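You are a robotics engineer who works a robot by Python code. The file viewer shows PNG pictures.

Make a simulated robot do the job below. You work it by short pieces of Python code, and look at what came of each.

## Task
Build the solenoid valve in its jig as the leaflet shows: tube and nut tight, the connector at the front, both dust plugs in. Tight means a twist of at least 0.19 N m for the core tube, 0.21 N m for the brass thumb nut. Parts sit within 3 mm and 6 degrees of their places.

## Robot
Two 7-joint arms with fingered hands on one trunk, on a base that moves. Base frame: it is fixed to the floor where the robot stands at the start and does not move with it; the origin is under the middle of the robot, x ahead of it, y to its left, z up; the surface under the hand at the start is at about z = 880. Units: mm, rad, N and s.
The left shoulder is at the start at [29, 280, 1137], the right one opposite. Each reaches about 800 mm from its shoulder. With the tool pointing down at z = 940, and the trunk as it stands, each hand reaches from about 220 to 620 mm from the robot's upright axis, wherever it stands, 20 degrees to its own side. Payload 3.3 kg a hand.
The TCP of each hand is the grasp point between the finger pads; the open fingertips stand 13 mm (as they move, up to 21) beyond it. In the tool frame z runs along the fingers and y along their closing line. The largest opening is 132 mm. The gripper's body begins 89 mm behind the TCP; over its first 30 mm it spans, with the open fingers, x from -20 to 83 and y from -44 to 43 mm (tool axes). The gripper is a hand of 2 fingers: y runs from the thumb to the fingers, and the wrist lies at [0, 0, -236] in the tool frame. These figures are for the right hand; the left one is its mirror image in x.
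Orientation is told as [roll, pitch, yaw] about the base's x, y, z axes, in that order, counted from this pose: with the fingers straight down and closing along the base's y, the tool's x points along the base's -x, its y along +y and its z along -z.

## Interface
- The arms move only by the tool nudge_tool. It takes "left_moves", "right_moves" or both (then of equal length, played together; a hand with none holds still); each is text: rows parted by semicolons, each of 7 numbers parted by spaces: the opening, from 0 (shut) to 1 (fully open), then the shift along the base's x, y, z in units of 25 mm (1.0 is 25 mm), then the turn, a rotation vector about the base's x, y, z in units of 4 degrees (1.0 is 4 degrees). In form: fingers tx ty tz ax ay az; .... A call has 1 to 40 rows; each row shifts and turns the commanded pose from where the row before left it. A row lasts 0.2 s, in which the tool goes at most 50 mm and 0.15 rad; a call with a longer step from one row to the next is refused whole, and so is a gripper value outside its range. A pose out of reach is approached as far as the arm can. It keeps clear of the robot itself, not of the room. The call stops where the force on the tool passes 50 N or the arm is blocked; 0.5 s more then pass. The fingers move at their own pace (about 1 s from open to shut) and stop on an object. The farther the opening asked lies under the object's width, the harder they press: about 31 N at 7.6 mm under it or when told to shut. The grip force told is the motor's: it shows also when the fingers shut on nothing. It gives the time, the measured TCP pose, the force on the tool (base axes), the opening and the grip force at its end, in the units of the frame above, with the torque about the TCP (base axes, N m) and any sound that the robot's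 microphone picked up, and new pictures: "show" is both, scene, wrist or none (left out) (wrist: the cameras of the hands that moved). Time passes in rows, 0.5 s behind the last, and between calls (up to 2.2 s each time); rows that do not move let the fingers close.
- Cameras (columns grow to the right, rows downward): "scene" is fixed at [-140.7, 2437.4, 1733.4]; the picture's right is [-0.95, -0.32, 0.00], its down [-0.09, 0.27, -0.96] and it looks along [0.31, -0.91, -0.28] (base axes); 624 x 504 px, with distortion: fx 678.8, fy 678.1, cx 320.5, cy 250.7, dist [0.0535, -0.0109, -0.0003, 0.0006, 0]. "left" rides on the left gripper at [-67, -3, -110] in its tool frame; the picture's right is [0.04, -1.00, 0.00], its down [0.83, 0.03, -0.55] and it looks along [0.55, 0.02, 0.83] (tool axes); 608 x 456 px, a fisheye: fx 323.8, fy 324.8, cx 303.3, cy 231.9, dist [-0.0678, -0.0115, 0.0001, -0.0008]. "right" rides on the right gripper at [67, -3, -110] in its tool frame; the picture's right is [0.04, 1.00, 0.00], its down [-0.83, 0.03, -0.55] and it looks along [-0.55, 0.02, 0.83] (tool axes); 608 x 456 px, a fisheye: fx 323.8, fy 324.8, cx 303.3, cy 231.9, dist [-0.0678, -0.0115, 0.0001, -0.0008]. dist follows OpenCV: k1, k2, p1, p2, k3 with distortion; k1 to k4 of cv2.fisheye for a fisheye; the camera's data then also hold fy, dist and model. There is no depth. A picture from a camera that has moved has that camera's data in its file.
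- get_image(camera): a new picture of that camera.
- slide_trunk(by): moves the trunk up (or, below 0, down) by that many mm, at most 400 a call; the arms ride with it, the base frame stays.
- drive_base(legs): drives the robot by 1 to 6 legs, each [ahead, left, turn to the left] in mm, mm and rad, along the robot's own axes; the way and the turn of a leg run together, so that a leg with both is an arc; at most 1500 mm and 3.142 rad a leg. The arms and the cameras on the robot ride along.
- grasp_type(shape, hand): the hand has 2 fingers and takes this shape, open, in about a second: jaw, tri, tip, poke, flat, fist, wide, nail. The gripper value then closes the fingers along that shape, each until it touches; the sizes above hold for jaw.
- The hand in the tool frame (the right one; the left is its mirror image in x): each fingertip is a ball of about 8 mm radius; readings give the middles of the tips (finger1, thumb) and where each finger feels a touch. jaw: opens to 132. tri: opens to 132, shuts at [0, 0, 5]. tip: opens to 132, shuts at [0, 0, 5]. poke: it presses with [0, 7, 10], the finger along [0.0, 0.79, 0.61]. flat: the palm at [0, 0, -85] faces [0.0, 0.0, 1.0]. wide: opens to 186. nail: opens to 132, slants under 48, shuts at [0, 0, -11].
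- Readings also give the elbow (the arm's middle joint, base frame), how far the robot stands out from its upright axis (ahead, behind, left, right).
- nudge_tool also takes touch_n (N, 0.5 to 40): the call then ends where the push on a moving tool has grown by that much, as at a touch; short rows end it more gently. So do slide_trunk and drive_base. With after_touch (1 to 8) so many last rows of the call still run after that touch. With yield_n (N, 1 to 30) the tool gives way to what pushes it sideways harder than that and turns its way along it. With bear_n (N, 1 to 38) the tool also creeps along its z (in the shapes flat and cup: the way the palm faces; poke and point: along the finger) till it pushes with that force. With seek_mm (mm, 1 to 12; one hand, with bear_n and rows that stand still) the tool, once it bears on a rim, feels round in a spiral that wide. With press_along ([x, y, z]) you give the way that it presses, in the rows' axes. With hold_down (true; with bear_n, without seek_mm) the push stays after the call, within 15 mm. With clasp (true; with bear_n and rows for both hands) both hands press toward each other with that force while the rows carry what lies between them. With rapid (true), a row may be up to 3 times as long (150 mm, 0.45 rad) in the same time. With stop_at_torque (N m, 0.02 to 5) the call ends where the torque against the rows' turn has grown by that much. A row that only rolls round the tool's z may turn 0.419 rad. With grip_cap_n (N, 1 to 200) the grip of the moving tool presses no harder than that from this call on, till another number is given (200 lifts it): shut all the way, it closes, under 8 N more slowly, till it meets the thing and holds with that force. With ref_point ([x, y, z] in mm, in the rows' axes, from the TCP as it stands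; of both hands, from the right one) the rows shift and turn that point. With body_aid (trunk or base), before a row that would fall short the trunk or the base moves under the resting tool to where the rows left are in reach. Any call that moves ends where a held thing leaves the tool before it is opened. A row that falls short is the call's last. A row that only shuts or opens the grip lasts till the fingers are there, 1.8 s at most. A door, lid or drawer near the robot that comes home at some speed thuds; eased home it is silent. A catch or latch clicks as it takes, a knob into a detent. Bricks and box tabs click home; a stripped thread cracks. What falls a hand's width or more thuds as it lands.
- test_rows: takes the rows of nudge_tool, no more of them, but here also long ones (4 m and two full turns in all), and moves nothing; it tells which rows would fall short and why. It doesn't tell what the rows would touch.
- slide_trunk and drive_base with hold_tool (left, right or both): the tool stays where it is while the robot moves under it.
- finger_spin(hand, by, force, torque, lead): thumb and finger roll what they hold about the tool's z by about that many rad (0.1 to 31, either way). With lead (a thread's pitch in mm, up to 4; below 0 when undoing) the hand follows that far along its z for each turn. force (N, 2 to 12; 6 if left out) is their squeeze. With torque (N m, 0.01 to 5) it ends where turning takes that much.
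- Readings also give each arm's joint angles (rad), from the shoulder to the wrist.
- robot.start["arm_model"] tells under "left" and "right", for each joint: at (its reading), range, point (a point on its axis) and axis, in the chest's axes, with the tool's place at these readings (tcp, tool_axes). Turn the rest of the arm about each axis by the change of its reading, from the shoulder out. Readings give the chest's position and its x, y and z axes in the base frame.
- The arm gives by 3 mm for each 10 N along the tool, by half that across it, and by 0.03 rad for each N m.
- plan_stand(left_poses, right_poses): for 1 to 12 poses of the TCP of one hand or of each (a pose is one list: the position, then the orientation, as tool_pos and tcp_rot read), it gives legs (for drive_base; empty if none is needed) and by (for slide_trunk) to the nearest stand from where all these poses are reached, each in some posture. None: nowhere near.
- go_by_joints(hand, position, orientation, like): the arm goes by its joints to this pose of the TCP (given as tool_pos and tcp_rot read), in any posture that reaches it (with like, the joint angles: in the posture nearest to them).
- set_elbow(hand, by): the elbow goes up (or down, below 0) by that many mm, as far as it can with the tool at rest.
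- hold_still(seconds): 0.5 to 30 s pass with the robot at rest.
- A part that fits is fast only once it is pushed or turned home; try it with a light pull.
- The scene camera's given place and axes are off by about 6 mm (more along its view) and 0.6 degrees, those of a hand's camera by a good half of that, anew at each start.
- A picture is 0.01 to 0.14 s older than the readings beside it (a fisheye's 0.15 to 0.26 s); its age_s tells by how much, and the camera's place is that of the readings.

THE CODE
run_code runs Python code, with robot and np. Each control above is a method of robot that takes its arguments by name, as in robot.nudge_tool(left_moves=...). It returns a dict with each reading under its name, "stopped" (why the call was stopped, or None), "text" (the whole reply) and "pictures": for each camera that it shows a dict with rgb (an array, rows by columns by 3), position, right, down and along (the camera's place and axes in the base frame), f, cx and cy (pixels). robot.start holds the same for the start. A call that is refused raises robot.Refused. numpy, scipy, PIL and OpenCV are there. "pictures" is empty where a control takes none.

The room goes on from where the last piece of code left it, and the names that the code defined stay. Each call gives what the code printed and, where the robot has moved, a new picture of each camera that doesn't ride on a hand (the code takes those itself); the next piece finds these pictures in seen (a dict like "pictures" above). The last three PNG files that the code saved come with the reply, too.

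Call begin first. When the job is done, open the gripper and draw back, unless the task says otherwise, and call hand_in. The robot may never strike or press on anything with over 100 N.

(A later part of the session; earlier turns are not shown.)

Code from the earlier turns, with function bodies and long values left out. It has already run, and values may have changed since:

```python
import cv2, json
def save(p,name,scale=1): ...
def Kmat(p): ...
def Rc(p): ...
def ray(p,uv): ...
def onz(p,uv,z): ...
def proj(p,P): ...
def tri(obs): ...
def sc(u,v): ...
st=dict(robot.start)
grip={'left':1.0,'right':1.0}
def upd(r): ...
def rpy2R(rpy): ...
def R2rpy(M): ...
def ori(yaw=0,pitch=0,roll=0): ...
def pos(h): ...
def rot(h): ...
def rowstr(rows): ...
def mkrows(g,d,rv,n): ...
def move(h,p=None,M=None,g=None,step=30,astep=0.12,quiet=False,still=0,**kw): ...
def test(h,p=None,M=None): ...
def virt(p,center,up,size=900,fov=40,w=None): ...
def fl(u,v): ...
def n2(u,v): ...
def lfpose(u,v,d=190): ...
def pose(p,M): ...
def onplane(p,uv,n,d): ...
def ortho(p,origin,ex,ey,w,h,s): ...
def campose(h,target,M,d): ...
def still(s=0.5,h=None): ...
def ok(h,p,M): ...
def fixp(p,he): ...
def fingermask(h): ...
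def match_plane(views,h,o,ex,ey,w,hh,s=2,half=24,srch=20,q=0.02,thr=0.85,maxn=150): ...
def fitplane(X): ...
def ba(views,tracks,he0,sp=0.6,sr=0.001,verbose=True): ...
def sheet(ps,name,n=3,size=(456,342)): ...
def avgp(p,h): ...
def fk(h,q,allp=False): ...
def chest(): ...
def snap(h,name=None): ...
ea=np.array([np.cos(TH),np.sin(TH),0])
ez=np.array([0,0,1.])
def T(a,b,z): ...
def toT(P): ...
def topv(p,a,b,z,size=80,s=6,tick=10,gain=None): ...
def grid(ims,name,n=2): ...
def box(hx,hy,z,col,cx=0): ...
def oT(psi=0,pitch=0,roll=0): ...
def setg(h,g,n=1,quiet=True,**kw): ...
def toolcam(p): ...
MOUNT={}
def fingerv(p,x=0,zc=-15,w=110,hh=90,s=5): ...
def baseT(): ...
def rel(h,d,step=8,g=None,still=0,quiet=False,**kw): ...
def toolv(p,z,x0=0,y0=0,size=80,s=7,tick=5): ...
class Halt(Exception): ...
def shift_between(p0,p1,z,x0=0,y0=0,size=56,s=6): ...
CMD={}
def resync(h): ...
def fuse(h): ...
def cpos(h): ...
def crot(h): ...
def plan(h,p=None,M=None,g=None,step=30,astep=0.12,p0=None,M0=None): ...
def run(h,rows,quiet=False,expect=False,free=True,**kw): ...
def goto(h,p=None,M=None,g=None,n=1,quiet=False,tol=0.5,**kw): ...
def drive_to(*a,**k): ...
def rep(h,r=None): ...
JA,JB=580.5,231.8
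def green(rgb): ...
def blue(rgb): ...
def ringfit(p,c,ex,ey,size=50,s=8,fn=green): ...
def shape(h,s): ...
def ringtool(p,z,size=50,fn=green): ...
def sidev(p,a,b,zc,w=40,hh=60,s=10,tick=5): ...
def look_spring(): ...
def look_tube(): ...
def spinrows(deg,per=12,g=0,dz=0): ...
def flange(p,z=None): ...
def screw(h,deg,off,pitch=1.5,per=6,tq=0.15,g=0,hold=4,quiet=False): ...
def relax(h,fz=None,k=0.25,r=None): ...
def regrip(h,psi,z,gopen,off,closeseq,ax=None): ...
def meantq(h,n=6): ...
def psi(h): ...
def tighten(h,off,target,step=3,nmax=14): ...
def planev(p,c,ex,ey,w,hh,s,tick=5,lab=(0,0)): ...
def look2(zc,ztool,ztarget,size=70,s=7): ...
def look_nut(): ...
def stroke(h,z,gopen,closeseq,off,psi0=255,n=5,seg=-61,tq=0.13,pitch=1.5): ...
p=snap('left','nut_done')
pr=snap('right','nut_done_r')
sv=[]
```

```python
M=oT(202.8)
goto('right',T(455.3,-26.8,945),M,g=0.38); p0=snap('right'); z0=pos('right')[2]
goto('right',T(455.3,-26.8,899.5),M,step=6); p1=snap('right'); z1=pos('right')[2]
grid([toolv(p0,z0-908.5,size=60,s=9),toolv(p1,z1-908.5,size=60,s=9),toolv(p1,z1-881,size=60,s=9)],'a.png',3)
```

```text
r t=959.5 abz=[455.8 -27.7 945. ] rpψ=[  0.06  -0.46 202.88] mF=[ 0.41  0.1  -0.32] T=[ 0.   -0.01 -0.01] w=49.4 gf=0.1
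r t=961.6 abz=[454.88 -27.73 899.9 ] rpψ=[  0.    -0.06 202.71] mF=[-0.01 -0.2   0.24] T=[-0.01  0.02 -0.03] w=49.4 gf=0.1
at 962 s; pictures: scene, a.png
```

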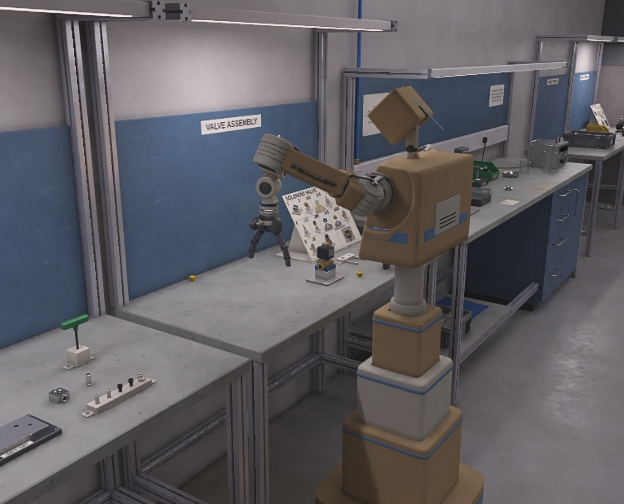

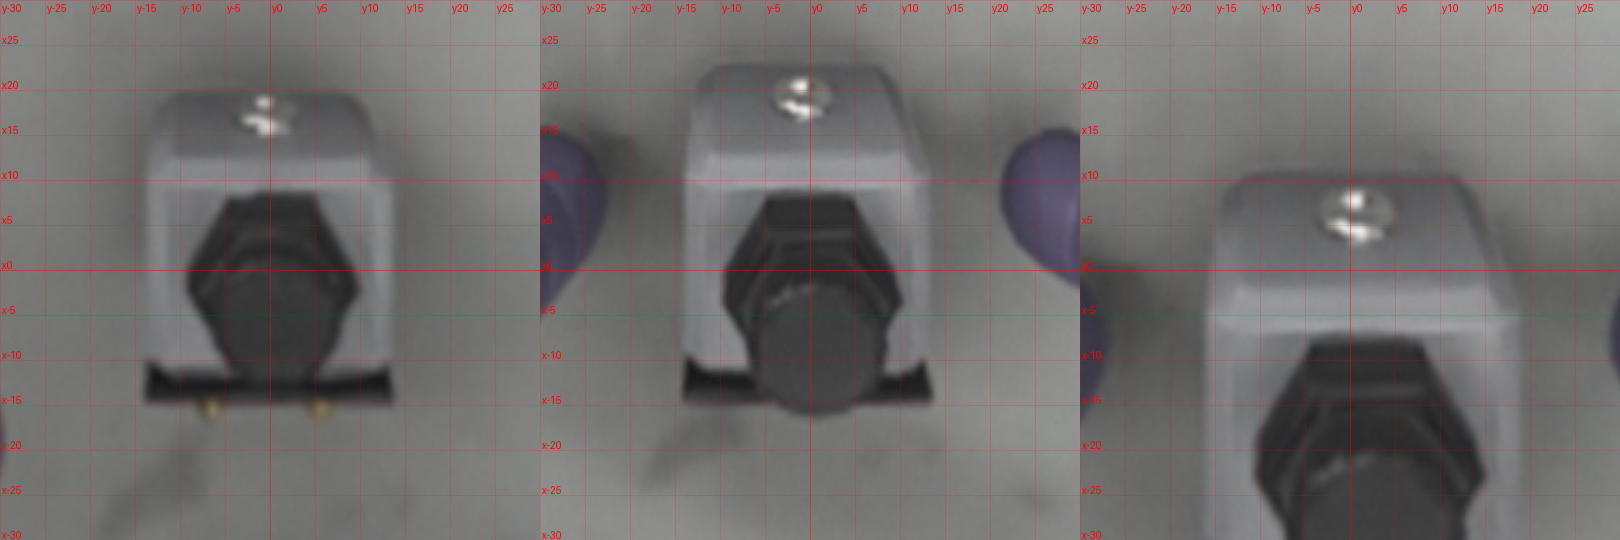

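```python
run('right',[[g,0,0,0,0,0,0] for g in (0.3,0.25,0.2,0.15,0.1,0,0,0)],grip_cap_n=200); zk=pos('right')[2]
rel('right',[0,0,10],step=3,still=2); p0=snap('right')
move('right',T(470,0,960),oT(110),step=8,astep=0.1,quiet=True)
move('right',T(480,100,996),oT(-2.5),step=8,astep=0.1)
OBS=(T(548,355,975),oT(90,50))
goto('left',T(548,470,1040),OBS[1],n=0)
if ok('left',*OBS): goto('left',*OBS,n=0,step=15)
print(ok('right',T(520,233,996),oT(-2.5)),ok('right',T(542,233,996),oT(-2.5)))
p1=snap('right')
grid([toolv(p,zk-908.5,size=60,s=9) for p in (p0,p1)],'a.png',2)
```

```text
r t=963.6 abz=[454.95 -27.61 899.9 ] rpψ=[ -0.11  -0.06 202.71] mF=[ 0.07  0.12 -0.04] T=[0.04 0.   0.02] w=29.5 gf=31.1 {'right_touch': [[0.7, 13.2, 2.9], [0.2, -14.5, 3.6]]}
r t=964.9 abz=[455.73 -28.24 910.4 ] rpψ=[ -0.11   0.06 202.71] mF=[ 0.   -0.08 -0.24] T=[0.01 0.   0.01] w=29.5 gf=31.1 {'right_touch': [[-0.5, 13.3, 2.5], [0.2, -15.1, 2.4]]}
r t=973.9 abz=[479.04  97.71 993.8 ] rpψ=[-0.11  0.11 -2.65] F=[-0.  -0.2 -0.2] T=[-0.01  0.01 -0.01] w=29.4 gf=31.4 {'right_touch': [[0.6, 13.1, 3.0], [0.4, -14.9, 2.4]]}
l t=976.6 abz=[ 547.15  471.75 1040.  ] rpψ=[-0.52 49.73 89.71] mF=[ 0.46 -0.11 -0.11] T=[0.01 0.   0.04] w=131.3 gf=0.0 {'right_touch': [[-0.1, 12.3, 2.9], [0.2, -15.6, 2.9]]}
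l t=979.6 abz=[547.22 356.45 973.9 ] rpψ=[ 0.11 50.02 90.35] mF=[-0.08 -0.23  0.04] T=[-0.03  0.02  0.02] w=131.3 gf=0.1 {'right_touch': [[0.2, 13.0, 3.4], [0.7, -15.4, 2.8]]}
True True
at 980 s; pictures: scene, a.png
```

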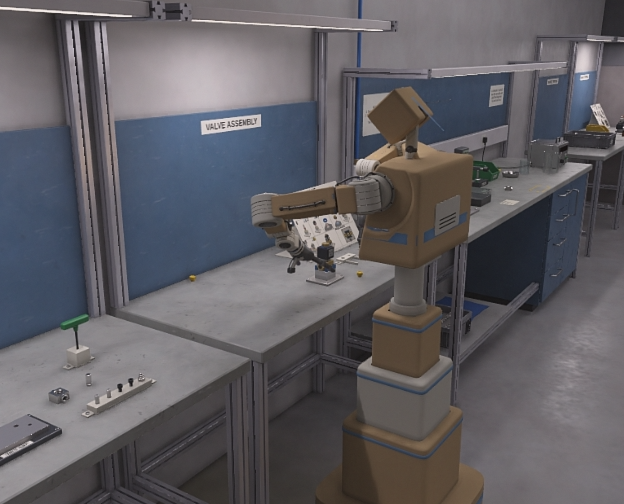

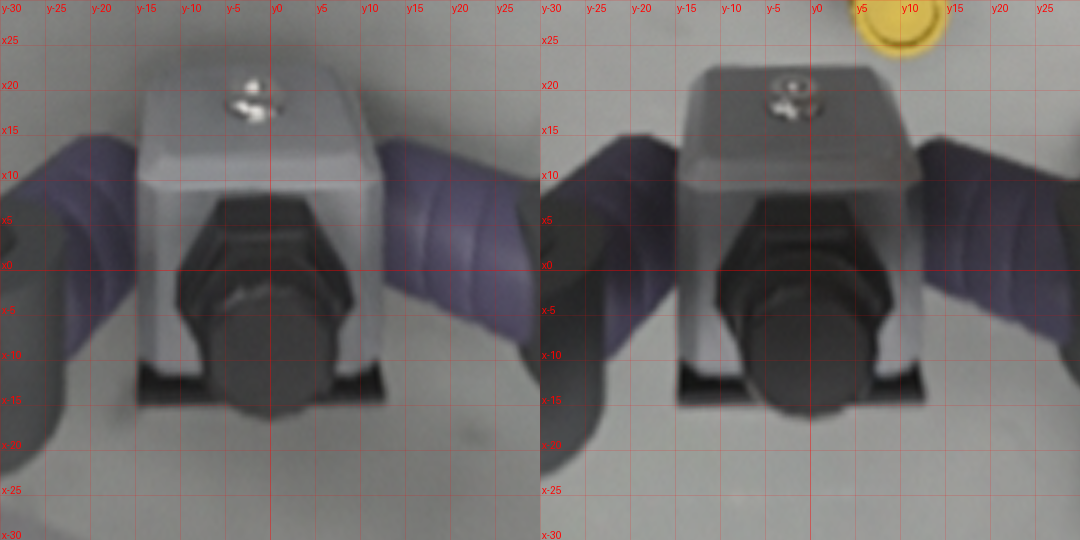

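```python
goto('right',T(480,236,996),oT(-2.5),step=10); p0=snap('right')
goto('right',T(522,235,996),oT(-2.5),step=6); p1=snap('right'); pl=snap('left')
c25=np.array([np.cos(np.radians(-2.5)),np.sin(np.radians(-2.5)),0]); na=T(*c25); nb=np.cross(ez,na)
CF=T(JA,232.3,992)-na*24.4
def face(p): return planev(p,CF,-nb,ez,60,60,9,lab=(0,992))
def sideb(p,a=545,z=995,b=233,w=80,hh=60,s=9): return planev(p,T(a,b,z),-ea,ez,w,hh,s,lab=(-a,z))
grid([face(p0),face(p1)],'a.png'); grid([sideb(pl,s=14)],'b.png',1)
```

```text
r t=982.9 abz=[478.98 234.41 995.5 ] rpψ=[-0.23  0.11 -2.65] mF=[ 0.47 -0.1  -0.41] T=[ 0.01 -0.02 -0.03] w=29.4 gf=31.0 {'right_touch': [[0.6, 12.7, 3.1], [-0.8, -15.1, 2.4]]}
r t=985.0 abz=[522.29 235.15 996.7 ] rpψ=[-0.23  0.11 -2.65] mF=[-0.36  0.09 -0.35] T=[-0.02  0.01  0.02] w=29.4 gf=31.0 {'right_touch': [[-0.7, 13.2, 3.1], [-0.8, -15.4, 2.5]]}
at 985 s; pictures: scene, a.png, b.png
```

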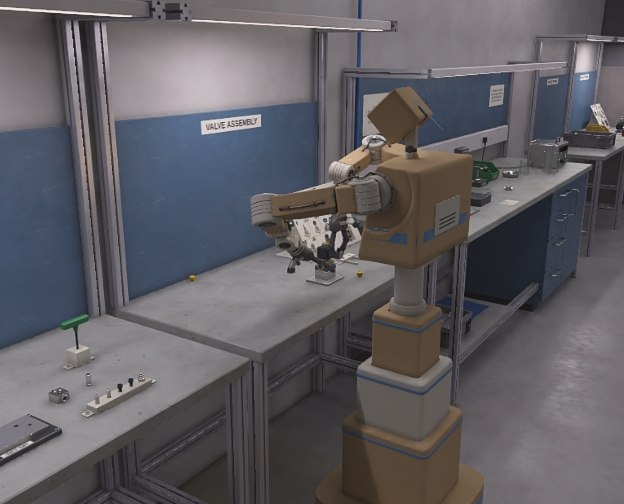

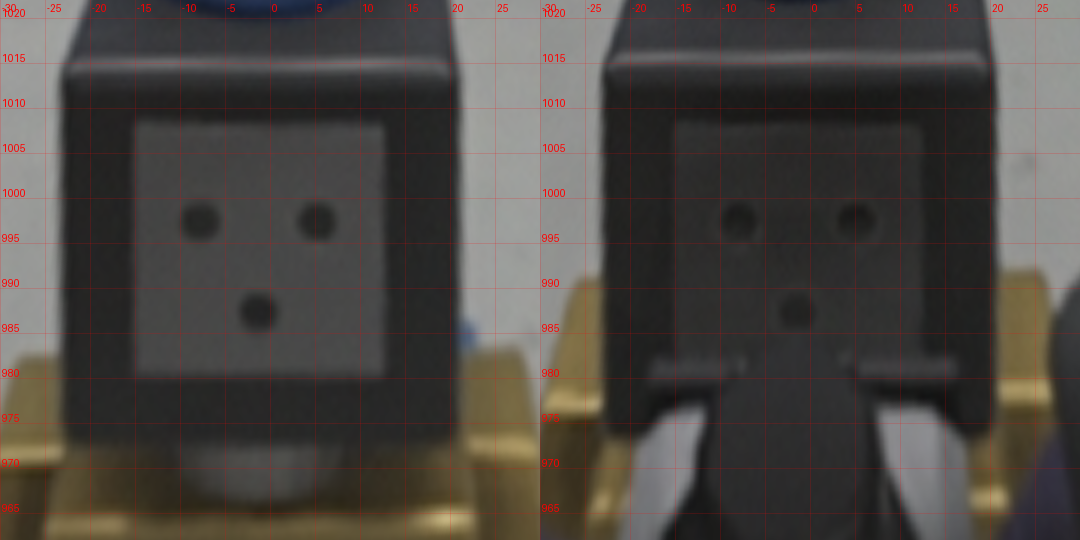

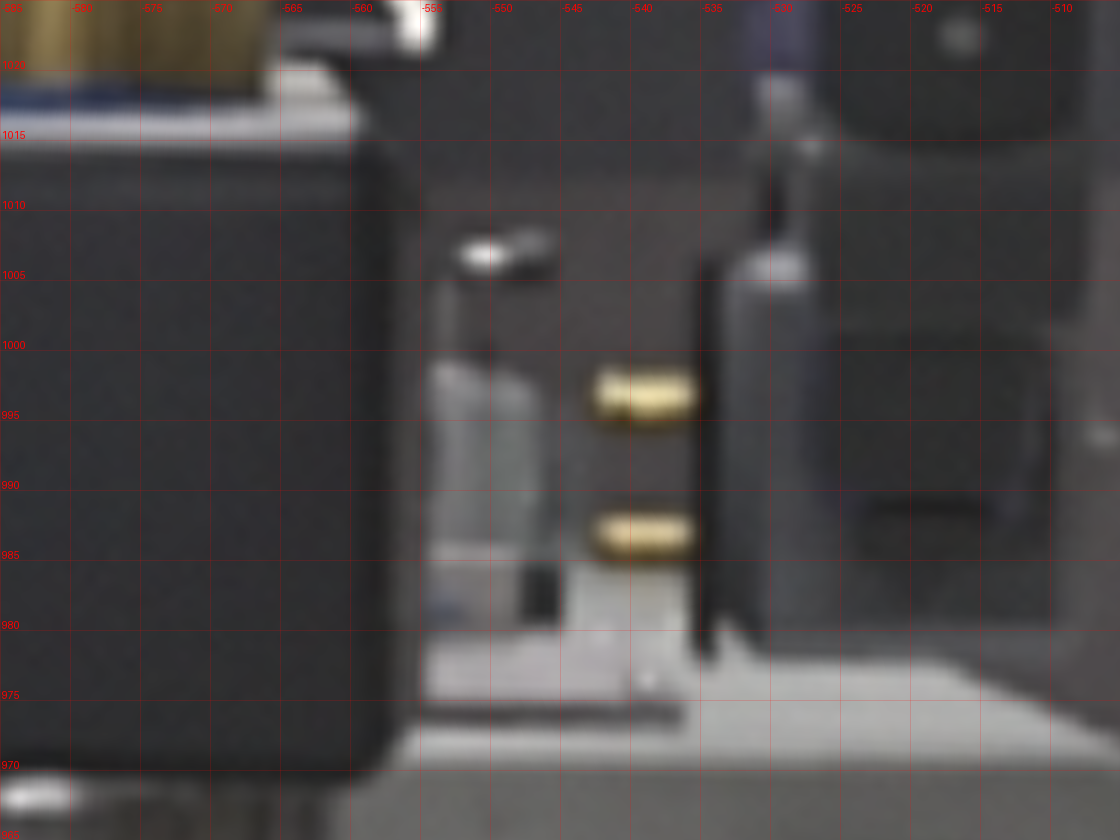

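```python
rel('right',toT(na)*10.5+[0,1.8,0],step=2.5,still=3)
def look_conn():
    p=snap('right'); pl=snap('left'); print('cam',toT(p['position']-p['R']@MOUNT['right'][0]),'cmd',toT(cpos('right')))
    return [sideb(pl,a=548,w=60,hh=60,s=9),toolv(p,-8.6,x0=-15,size=60,s=9),toolv(p,pos('right')[2]-1015.3,x0=-30,size=60,s=9)]
grid(look_conn(),'a.png',3)
```

```text
r t=986.7 abz=[532.89 235.74 995.9 ] rpψ=[-0.11  0.11 -2.65] mF=[ 0.1  -0.08 -0.24] T=[ 0.   -0.01 -0.01] w=29.4 gf=31.0 {'right_touch': [[0.5, 12.5, 3.0], [-0.3, -14.7, 3.0]]}
cam [532.87 235.45 996.53] cmd [532.62 236.24 996.09]
at 987 s; pictures: scene, a.png
```

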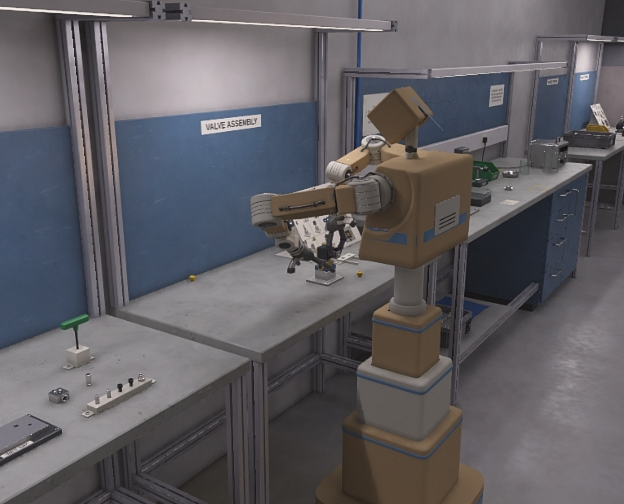

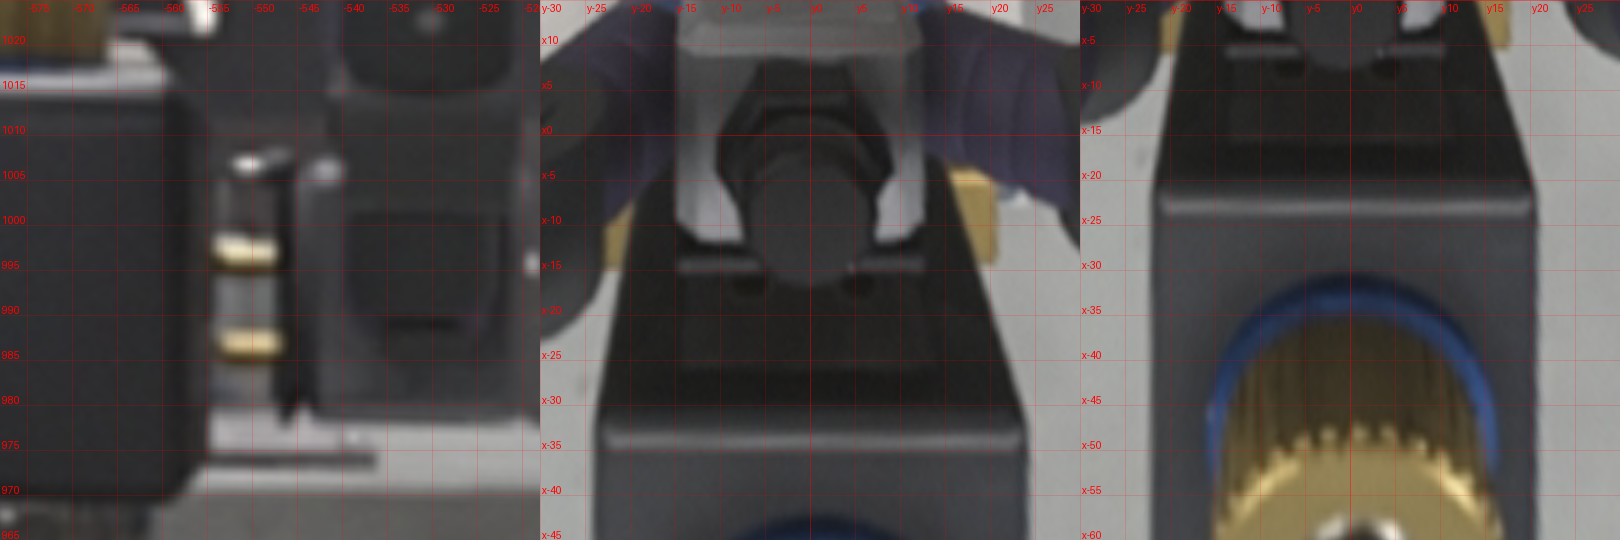

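```python
r=rel('right',toT(na)*12+[0,0.3,0],step=0.7,touch_n=3,expect=True); still(1,'right')
grid(look_conn(),'a.png',3)
```

```text
r t=988.6 abz=[533.3  235.74 996.  ] rpψ=[-0.23  0.11 -2.65] F=[-3.2  0.5  0.7] T=[ 0.01  0.   -0.01] w=29.4 gf=30.8 STOP: stopped in row 7 (right hand): the force on the tool changed by as much as was asked; the commanded pose now lies on the row's line, as far along as the tool got {'right_touch': [[-0.1, 13.5, 2.8], [-0.3, -15.6, 3.9]]}
r t=989.6 abz=[534.88 235.63 995.4 ] rpψ=[-0.23  0.11 -2.65] mF=[-2.67 -0.04  0.1 ] T=[ 0.01  0.   -0.01] w=29.4 gf=31.5 {'right_touch': [[0.1, 13.0, 2.6], [-0.6, -14.8, 3.1]]}
cam [534.67 235.72 996.02] cmd [533.3  235.74 996.  ]
at 990 s; pictures: scene, a.png
```

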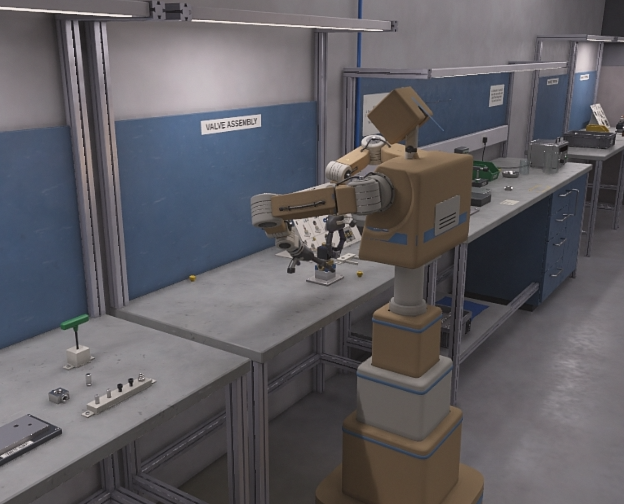

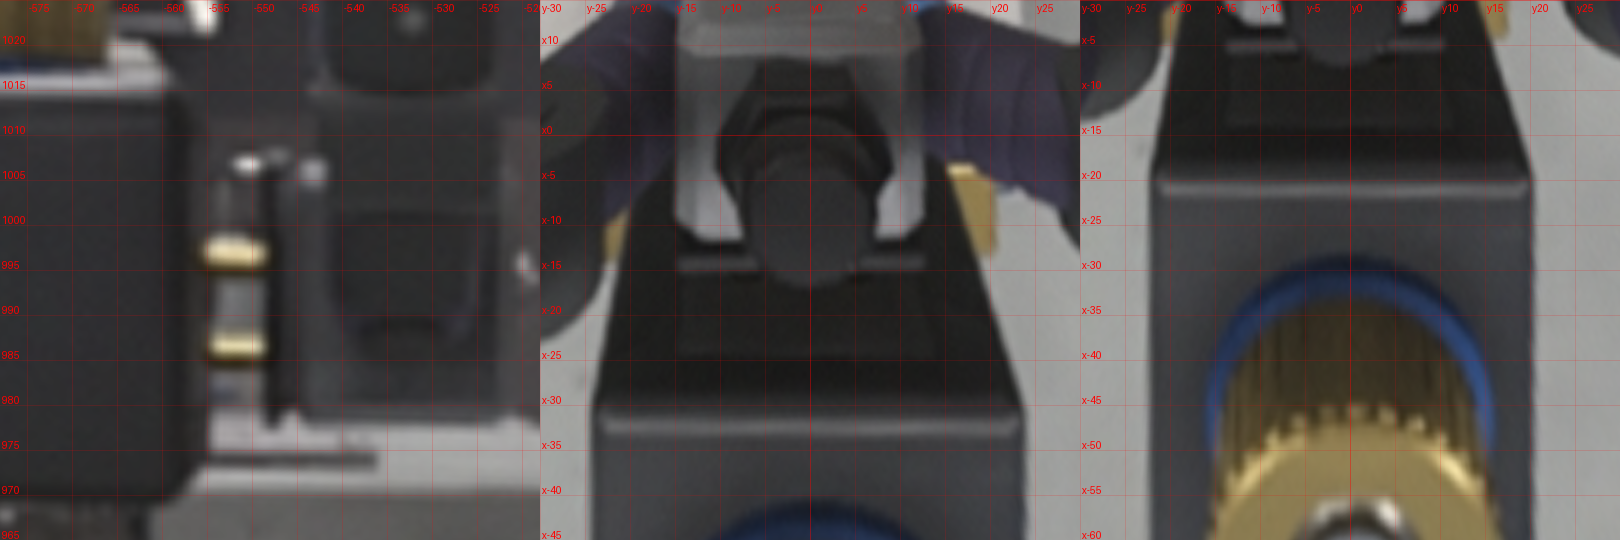

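```python
ims=[]
for i in range(4):
    r=rel('right',toT(na)*0.8,step=0.8,still=4,free=False)
    F=toT(r['right_mean force']); 
    if i%2==1 or F[0]<-7: pl=snap('left'); ims.append(sideb(pl,a=570,z=985,w=100,hh=100,s=8))
    if F[0]<-7: break
grid(ims,'a.png',2)
```

```text
r t=990.9 abz=[534.85 235.73 995.  ] rpψ=[-0.23  0.11 -2.65] mF=[-2.24 -0.11 -0.48] T=[ 0.02 -0.01 -0.01] w=29.4 gf=31.2 {'right_touch': [[-0.6, 13.1, 3.6], [0.2, -14.5, 3.3]]}
r t=992.2 abz=[535.81 236.4  998.  ] rpψ=[-0.23  0.23 -2.65] mF=[-3.77 -0.79 -0.38] T=[-0.04  0.06 -0.02] w=29.4 gf=31.4 {'right_touch': [[-0.6, 11.7, 3.2], [0.1, -16.3, 2.1]]}
r t=993.5 abz=[536.28 236.21 998.  ] rpψ=[-0.23  0.23 -2.53] mF=[-5.07  0.03  0.74] T=[-0.03  0.01  0.  ] w=29.4 gf=31.4 {'right_touch': [[-0.5, 11.3, 3.2], [0.4, -15.8, 2.7]]}
r t=994.8 abz=[535.78 235.35 997.7 ] rpψ=[-0.23  0.23 -2.53] mF=[-5.5  -0.5   1.13] T=[-0.01  0.05 -0.03] w=29.2 gf=31.3 {'right_touch': [[-0.3, 11.7, 3.0], [0.8, -16.2, 3.3]]}
at 995 s; pictures: scene, a.png
```

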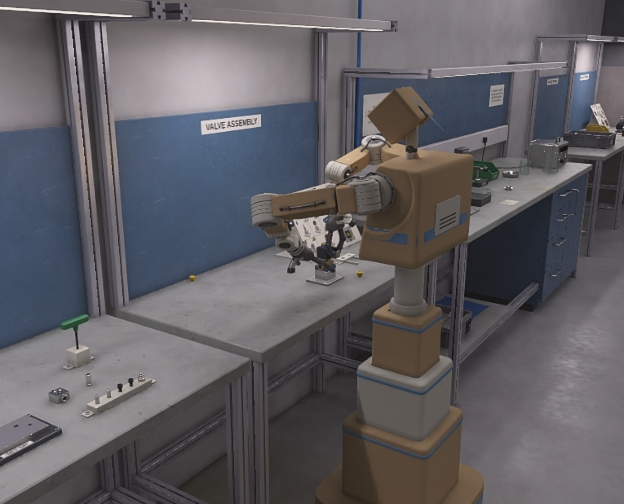

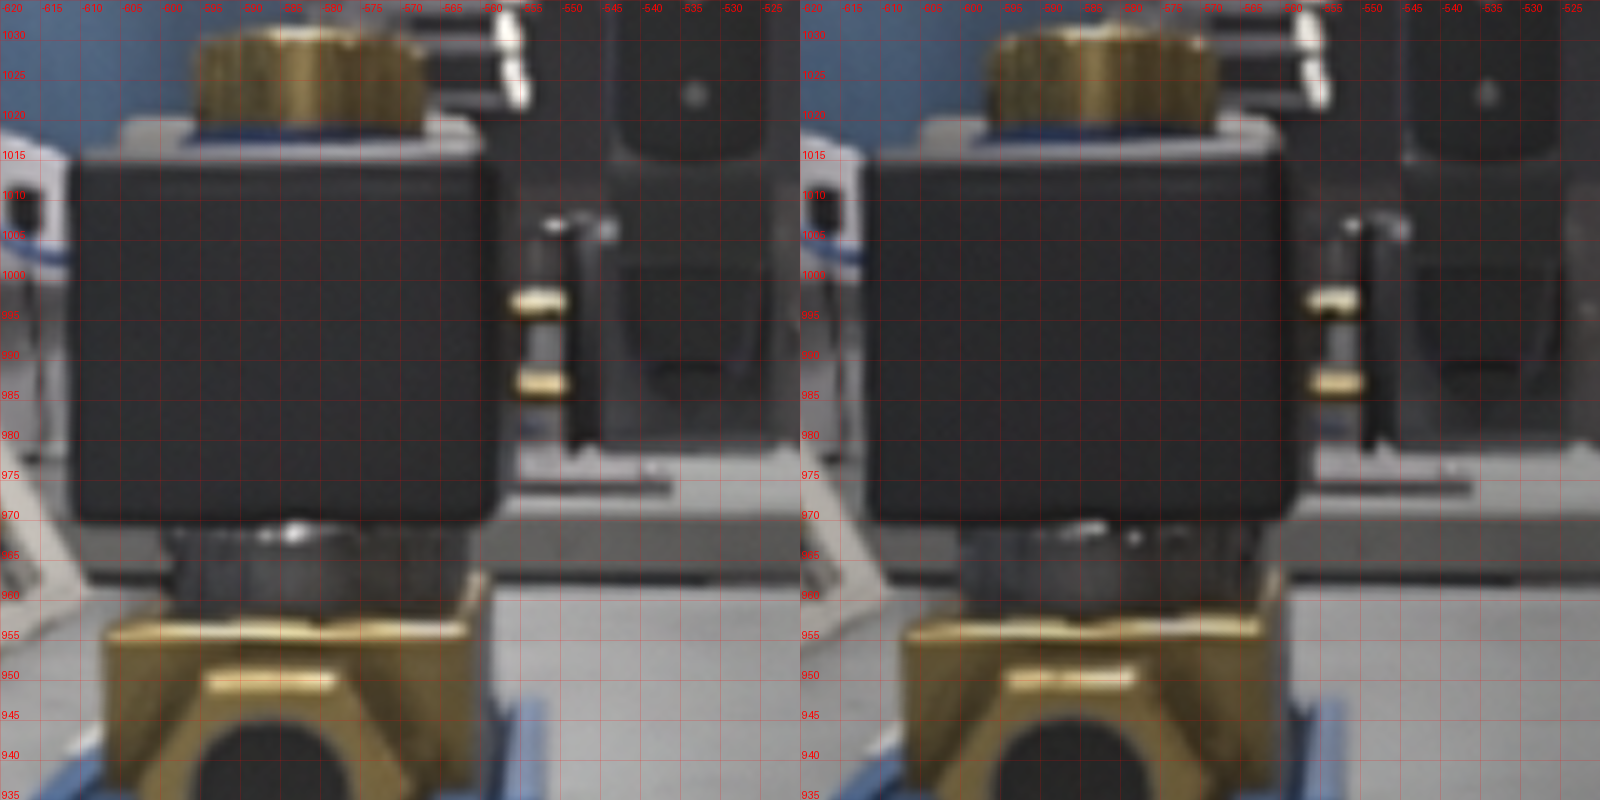

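```python
rel('right',toT(na)*-1.5,step=0.8,still=4,free=False)
MB=oT(-15,0,-55); print(toT(MB.T))
goto('left',T(590,400,1020),OBS[1],n=0,g=0.02)
print(ok('left',T(650,330,1030),MB),ok('left',T(615,234,993),MB))
```

```text
r t=996.1 abz=[535.34 235.45 997.5 ] rpψ=[-0.23  0.11 -2.53] mF=[-3.86 -0.01  0.39] T=[ 0.   -0.01  0.01] w=29.2 gf=31.0 {'right_touch': [[0.2, 11.7, 3.2], [0.4, -17.0, 2.8]]}
[[-0.97  0.26 -0.  ]
 [ 0.15  0.55 -0.82]
 [-0.21 -0.79 -0.57]]
l t=998.3 abz=[ 589.68  399.34 1018.4 ] rpψ=[ 0.23 50.02 90.35] mF=[0.09 0.12 0.03] T=[-0.01 -0.    0.  ] w=79.5 gf=0.1 {'right_touch': [[0.4, 12.4, 2.6], [0.2, -16.5, 3.2]]}
True True
at 999 s; pictures: scene
```

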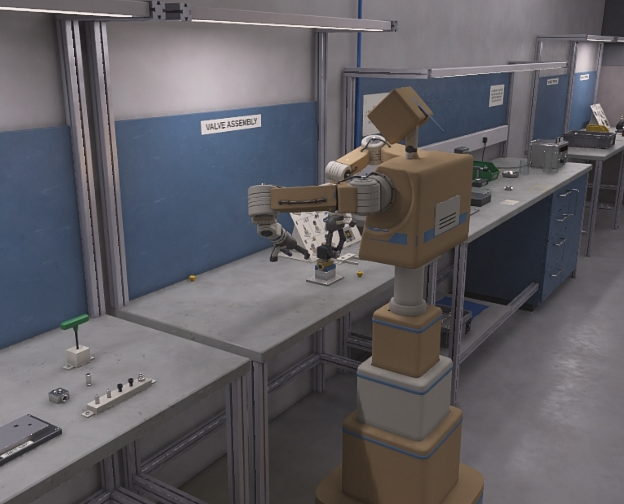

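```python
still(1,'left'); setg('left',0.01,3,quiet=False); print(st['left_fingertips'])
goto('left',T(650,330,1020),MB,n=0)
goto('left',T(632,240,996),MB,step=10); rep('right')
p=snap('left'); save(p,'a.png',2); save(snap('right'),'b.png',2)
```

```text
l t=1001.8 abz=[ 589.56  399.41 1018.4 ] rpψ=[ 0.23 50.02 90.35] mF=[-0.27 -0.01 -0.46] T=[-0.    0.01 -0.01] w=3.2 gf=0.2 {'right_touch': [[0.1, 12.5, 4.2], [-0.2, -15.9, 2.8]]}
l t=1002.7 abz=[ 589.66  399.43 1018.5 ] rpψ=[ 0.23 50.02 90.35] mF=[ 0.04  0.05 -0.1 ] T=[-0.02 -0.05  0.01] w=0.1 gf=30.8 {'right_touch': [[-0.4, 11.8, 2.6], [0.4, -16.6, 2.7]]}
[[0.8, 5.1, 5.4], [-0.4, -4.0, 4.3]]
l t=1006.8 abz=[ 650.21  331.19 1018.5 ] rpψ=[-55.18   0.17 -15.08] mF=[-0.1   0.12  0.26] T=[-0.03  0.01 -0.01] w=0.1 gf=31.2 {'right_touch': [[0.4, 11.8, 3.2], [-0.1, -15.5, 3.7]]}
l t=1009.7 abz=[631.37 240.1  994.8 ] rpψ=[-55.18   0.23 -15.08] mF=[-0.03  0.   -0.26] T=[-0.01  0.02 -0.03] w=0.1 gf=31.3 {'right_touch': [[0.4, 12.3, 3.0], [-0.6, -16.2, 2.8]]}
r t=1009.7 abz=[535.39 234.84 997.3 ] rpψ=[-0.11  0.11 -2.53] F=[-2.6  1.1 -0.7] T=[0.01 0.04 0.  ] w=29.2 gf=30.9
at 1010 s; pictures: scene, a.png, b.png
```

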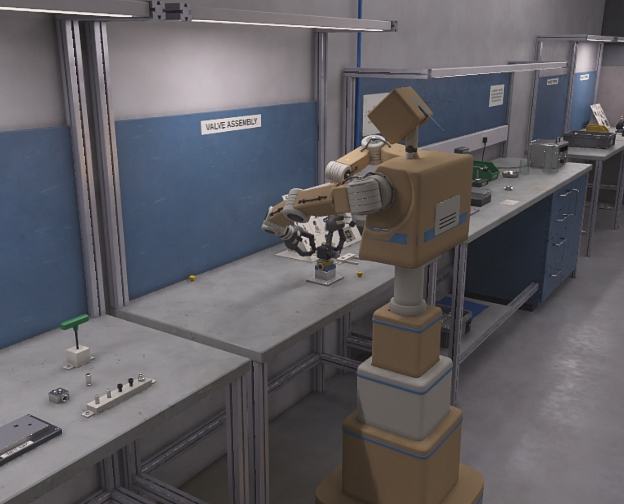

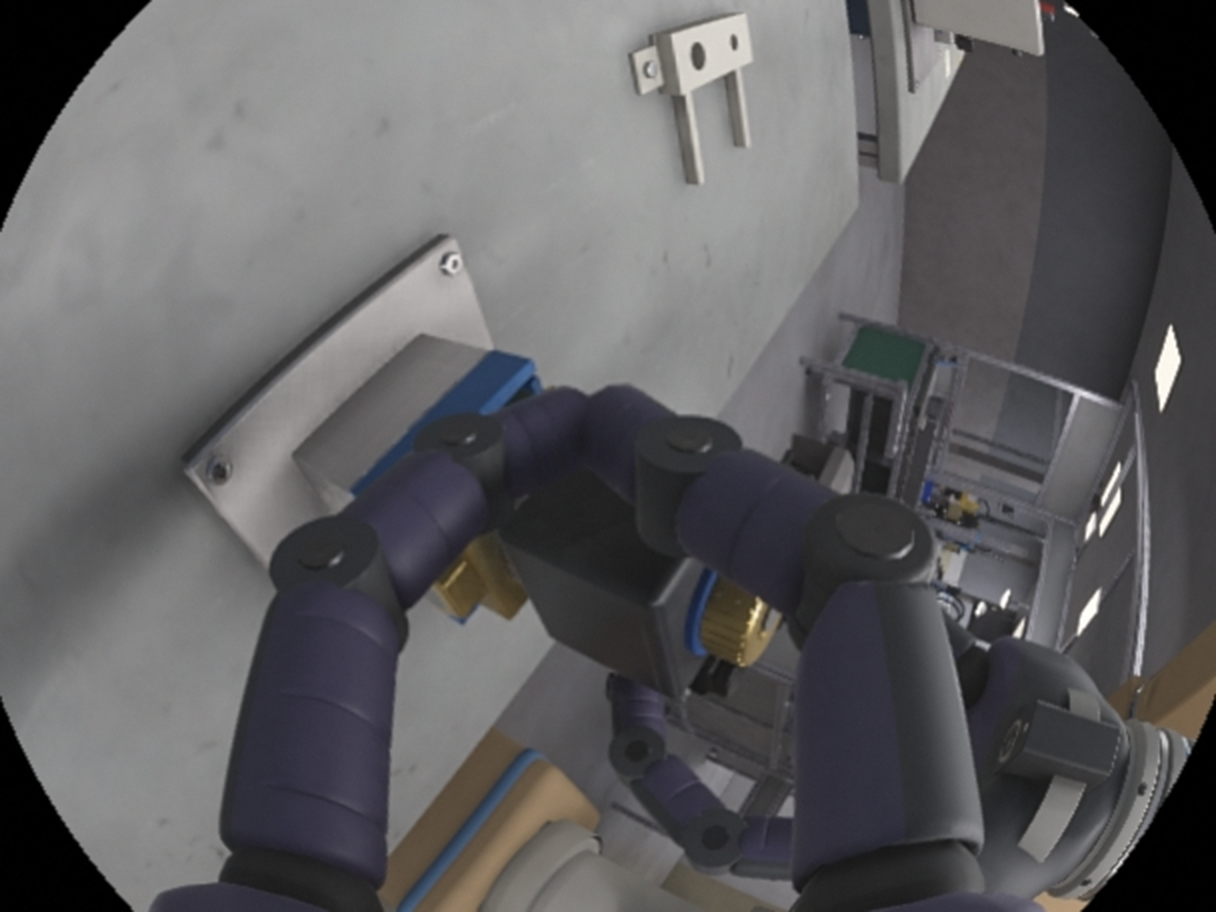

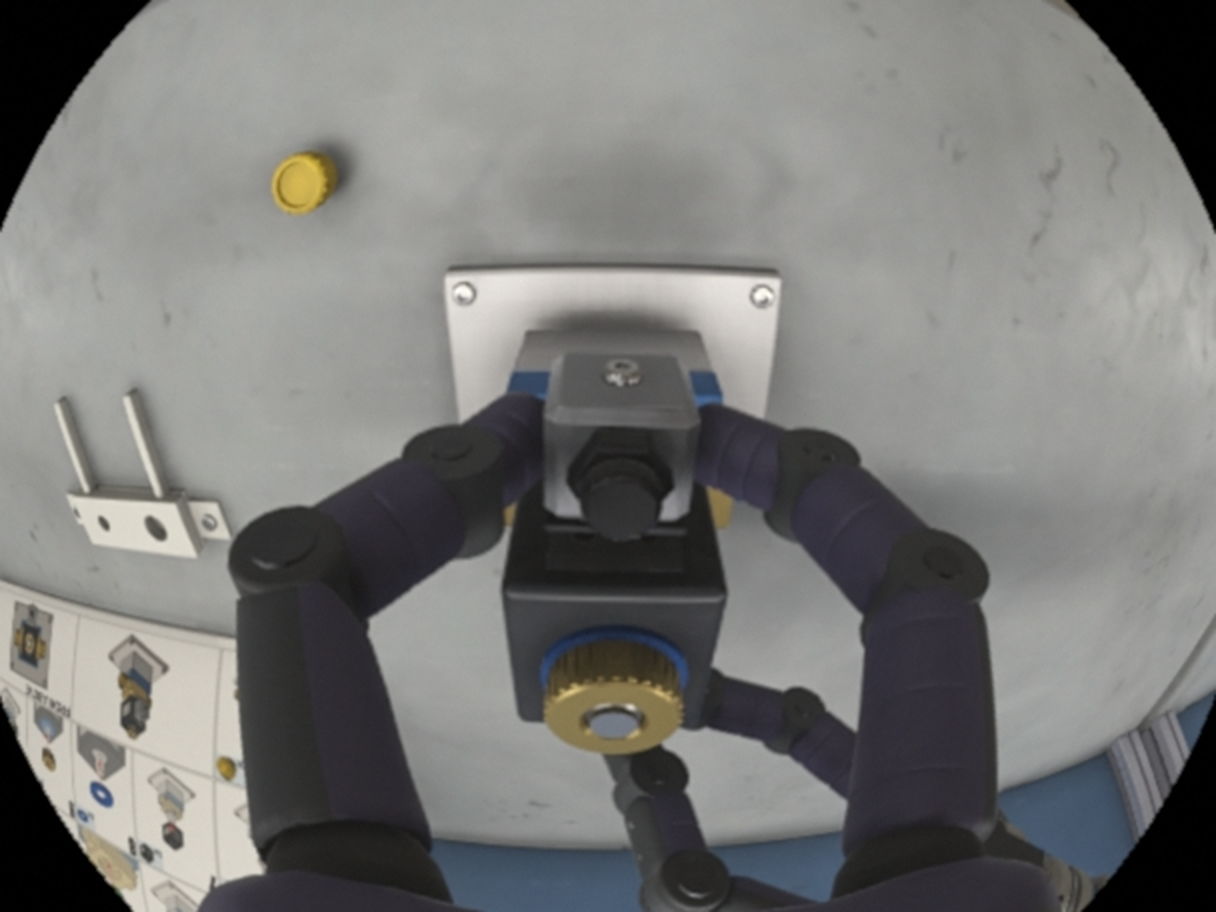

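```python
goto('left',T(622,236,997),MB,step=4,touch_n=3)
r=rel('left',[-14,0,0],step=0.8,touch_n=2,expect=True); r=still(1,'left'); rep('right',r)
```

```text
l t=1011.1 abz=[622.13 236.66 998.3 ] rpψ=[-55.18   0.17 -15.08] mF=[-0.06 -0.14  0.24] T=[0.01 0.02 0.  ] w=0.1 gf=31.2 {'right_touch': [[0.3, 12.4, 3.7], [0.8, -16.2, 3.4]]}
l t=1013.7 abz=[615.72 237.89 996.4 ] rpψ=[-55.18   0.23 -15.08] F=[ 1.  -0.   0.4] T=[-0.04  0.02 -0.01] w=0.1 gf=30.9 STOP: stopped in row 10 (left hand): the force on the tool changed by as much as was asked; the commanded pose now lies on the row's line, as far along as the tool got {'right_touch': [[0.1, 11.8, 4.0], [0.0, -16.1, 3.6]]}
l t=1014.7 abz=[615.82 237.91 996.4 ] rpψ=[-55.18   0.23 -14.96] mF=[ 0.48 -0.06 -0.2 ] T=[-0.02 -0.01  0.01] w=0.1 gf=31.4 {'right_touch': [[0.1, 12.2, 3.2], [1.1, -16.0, 3.1]]}
r t=1014.7 abz=[534.6  234.32 996.3 ] rpψ=[-0.11  0.11 -2.65] mF=[-2.13  0.29 -0.18] T=[0.02 0.01 0.02] w=29.2 gf=31.0 {'right_touch': [[0.1, 12.2, 3.2], [1.1, -16.0, 3.1]]}
at 1015 s; pictures: scene
```

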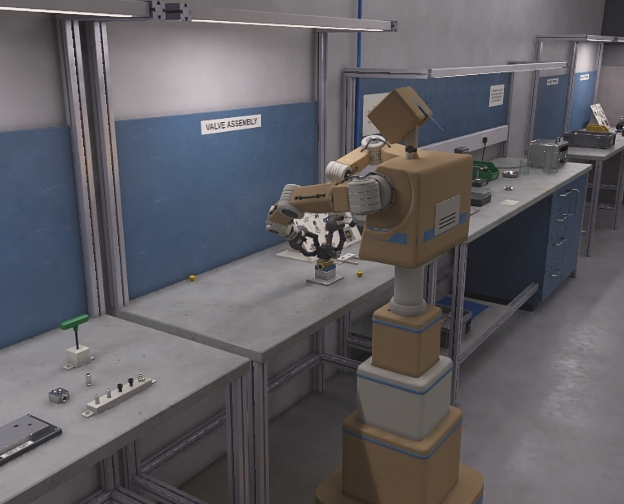

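```python
def coil_x(p):
    im=cv2.cvtColor(ortho(toolcam(p),[-22,-1,-18.7],[0,1,0],[1,0,0],30,20,10),cv2.COLOR_RGB2GRAY).astype(float).mean(1)
    k=np.argmax(cv2.GaussianBlur(im[:,None],(0,0),3)[:,0]); return -22-(k-100)/10
print(coil_x(snap('right')))
for i in range(10):
    r=rel('right',toT(na)*0.9,step=0.9,still=3,free=False,quiet=True)
    FR=toT(r['right_mean force']); FL=toT(r['left_mean force'])
    ex={k:v for k,v in r.items() if k not in robot.start and 'mean force' not in k and 'joints allow' not in k and 'touch' not in k}
    print(i,toT(pos('right')),'FR',FR,'FL',FL,'coil x',coil_x(snap('right')),ex)
    if -FR[0]-FL[0]>3:
        r=rel('left',[-0.7,0,0],still=3,free=False,quiet=True); FR=toT(r['right_mean force']); FL=toT(r['left_mean force']); print('   left in: FR',FR,'FL',FL,{k:v for k,v in r.items() if k not in robot.start and 'mean force' not in k and 'joints allow' not in k and 'touch' not in k})
    if FR[0]<-18: break
p=snap('right'); grid([toolv(p,-8.6,x0=-15,size=60,s=10)],'a.png',1)
```

```text
-23.0
0 [534.84 234.18 996.7 ] FR [-4.31  0.17 -0.66] FL [ 1.35 -0.37 -0.08] coil x -22.5 {}
1 [534.84 234.18 996.3 ] FR [-5.04  0.5  -0.17] FL [ 0.8  -0.04 -0.08] coil x -22.9 {}
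   left in: FR [-5.37  0.34  0.09] FL [ 1.58 -0.09  0.02] {}
2 [535.13 234.25 996.7 ] FR [-7.51 -0.29 -0.25] FL [ 2.32 -0.3  -0.79] coil x -22.5 {}
   left in: FR [-7.11 -0.28 -0.51] FL [ 2.92 -0.18  0.04] {}
3 [535.18 234.06 996.3 ] FR [-8.47  0.19  0.9 ] FL [ 3.49 -0.1   0.47] coil x -22.8 {}
   left in: FR [-9.59  0.51  0.32] FL [ 5.41 -1.22  0.24] {}
4 [534.28 234.76 995.3 ] FR [-10.53   0.23   0.37] FL [ 5.89 -1.09  0.41] coil x -22.5 {}
   left in: FR [-11.25   0.43   1.6 ] FL [ 5.86 -1.1  -0.08] {}
5 [534.48 234.39 995.7 ] FR [-12.21   0.87   0.22] FL [ 6.63 -1.77  0.04] coil x -22.5 {}
   left in: FR [-12.8    0.74   0.4 ] FL [ 8.46 -1.58  0.08] {}
6 [534.57 234.42 995.7 ] FR [-14.23   0.54   0.07] FL [ 8.86 -1.54  0.06] coil x -22.4 {}
   left in: FR [-14.6    0.75   0.91] FL [ 8.62 -1.56 -0.16] {}
7 [536.68 234.66 995.3 ] FR [-16.41  -0.35   1.32] FL [ 9.71 -1.21 -0.1 ] coil x -22.3 {}
   left in: FR [-16.46  -0.59   1.53] FL [10.63 -0.9  -0.29] {}
8 [536.9  234.61 995.3 ] FR [-18.73   0.59   1.72] FL [12.08 -2.03 -0.24] coil x -22.2 {}
   left in: FR [-19.6    0.55   1.38] FL [13.28 -2.33  0.32] {}
at 1032 s; pictures: scene, a.png
```

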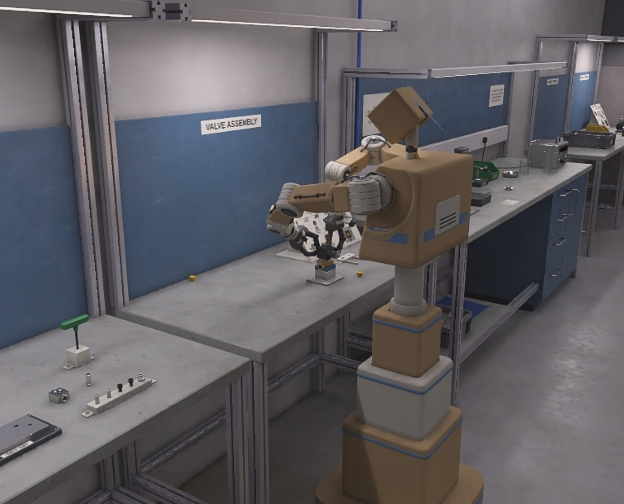

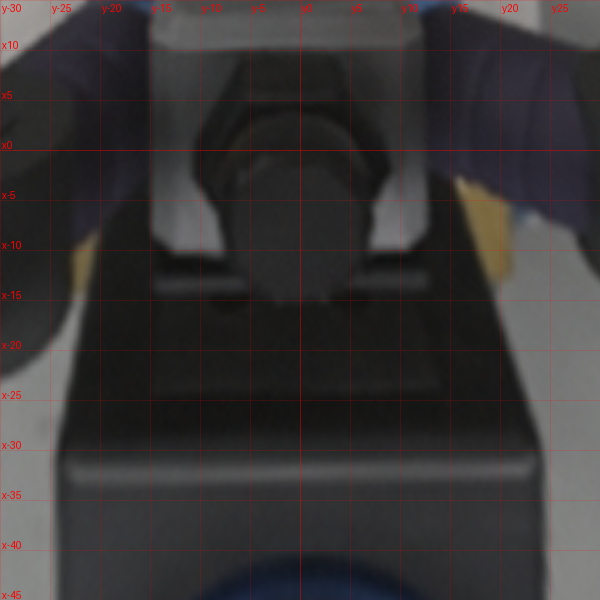

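```python
def both(dl,dr,n=4,still_=3,**kw):
    rl=mkrows(grip['left'],T(*dl),np.zeros(3),n)+[[grip['left'],0,0,0,0,0,0]]*still_
    rr=mkrows(grip['right'],T(*dr),np.zeros(3),n)+[[grip['right'],0,0,0,0,0,0]]*still_
    r=upd(robot.nudge_tool(left_moves=rowstr(rl),right_moves=rowstr(rr),**kw))
    CMD['left'][0]=CMD['left'][0]+T(*dl); CMD['right'][0]=CMD['right'][0]+T(*dr)
    print('R',toT(pos('right')),'FR',toT(r['right_mean force']),'TR',toT(st['right_wrist_torque']),'FL',toT(r['left_mean force']),r.get('right_touch'),r['stopped'],{k:v for k,v in r.items() if k not in robot.start and 'mean force' not in k and 'joints allow' not in k and 'touch' not in k})
    return r
both([3,0,0],[-4,0,0]); both([2,0,0],[-3,0,0]); both([1,0,0],[-2,0,0])
p=snap('right'); grid([toolv(p,-8.6,x0=-15,size=60,s=10)],'a.png',1)
```

```text
R [534.54 234.93 995.9 ] FR [-10.46  -0.96  -0.56] TR [-0.04  0.03  0.01] FL [6.1  0.13 0.15] [[0.9, 12.2, 3.0], [-0.1, -16.5, 2.5]] None {}
R [534.18 235.14 996.1 ] FR [-4.03 -0.55 -0.64] TR [-0.01  0.02  0.03] FL [ 1.88 -0.44  0.46] [[0.2, 12.4, 2.1], [-0.2, -15.3, 2.7]] None {}
R [533.6  234.99 993.9 ] FR [-0.11  0.09 -0.09] TR [-0.02 -0.01 -0.01] FL [ 0.91  0.42 -0.3 ] [[0.4, 12.7, 3.4], [0.2, -14.1, 2.4]] None {}
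at 1037 s; pictures: scene, a.png
```

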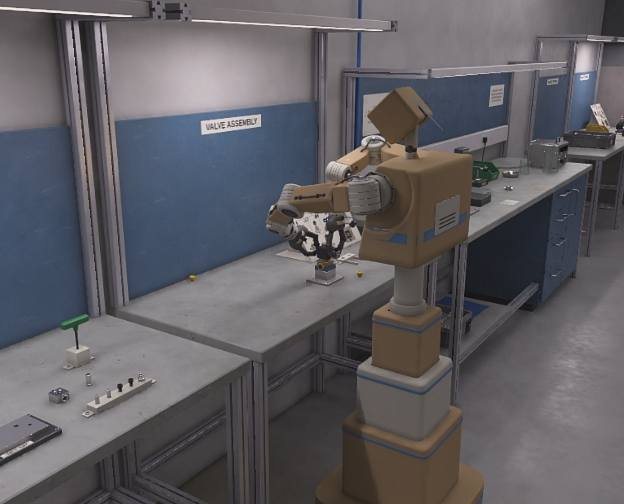

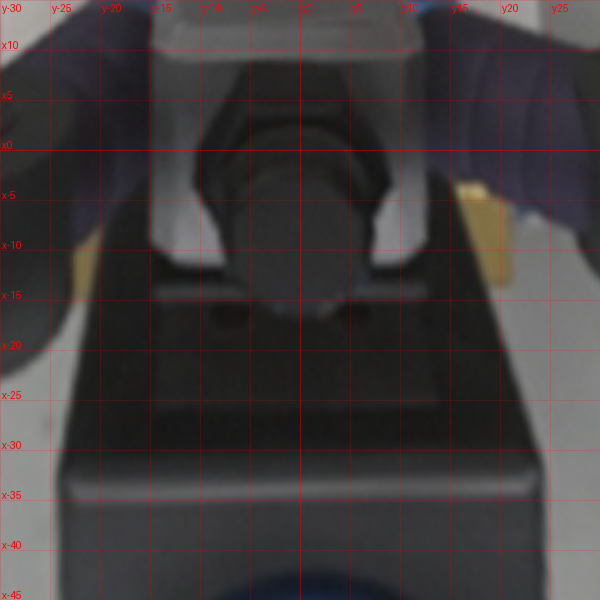

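```python
for d in [(0,1.5,0),(0,-3,0),(0,1.5,0),(0,0,2.0),(0,0,-1.0)]:
    both([0,0,0],d,n=2,still_=4)
```

```text
R [533.44 236.4  998.1 ] FR [ 0.16  0.13 -0.5 ] TR [ 0.01 -0.04  0.01] FL [ 0.33 -0.02  0.  ] [[0.0, 12.1, 3.0], [0.8, -15.0, 2.9]] None {}
R [533.59 233.03 996.7 ] FR [-0.22 -0.04 -0.5 ] TR [-0.    0.01  0.02] FL [ 0.36 -0.09 -0.12] [[0.1, 13.2, 3.0], [-0.3, -15.5, 2.2]] None {}
R [534.78 235.2  995.5 ] FR [-0.13  0.51 -0.35] TR [ 0.01  0.   -0.05] FL [ 0.45 -0.14 -0.2 ] [[-0.5, 12.8, 2.8], [-1.0, -15.1, 3.0]] None {}
R [534.29 233.93 997.9 ] FR [-0.43  0.71  0.44] TR [-0.01  0.02 -0.01] FL [ 0.6  -0.21 -0.01] [[-0.4, 13.1, 2.8], [0.3, -15.3, 3.2]] None {}
R [534.31 233.83 997.9 ] FR [-0.57  0.6   0.56] TR [ 0.02 -0.03  0.01] FL [ 0.12 -0.19  0.17] [[0.6, 13.4, 3.6], [0.0, -14.7, 3.0]] None {}
at 1043 s; pictures: scene
```

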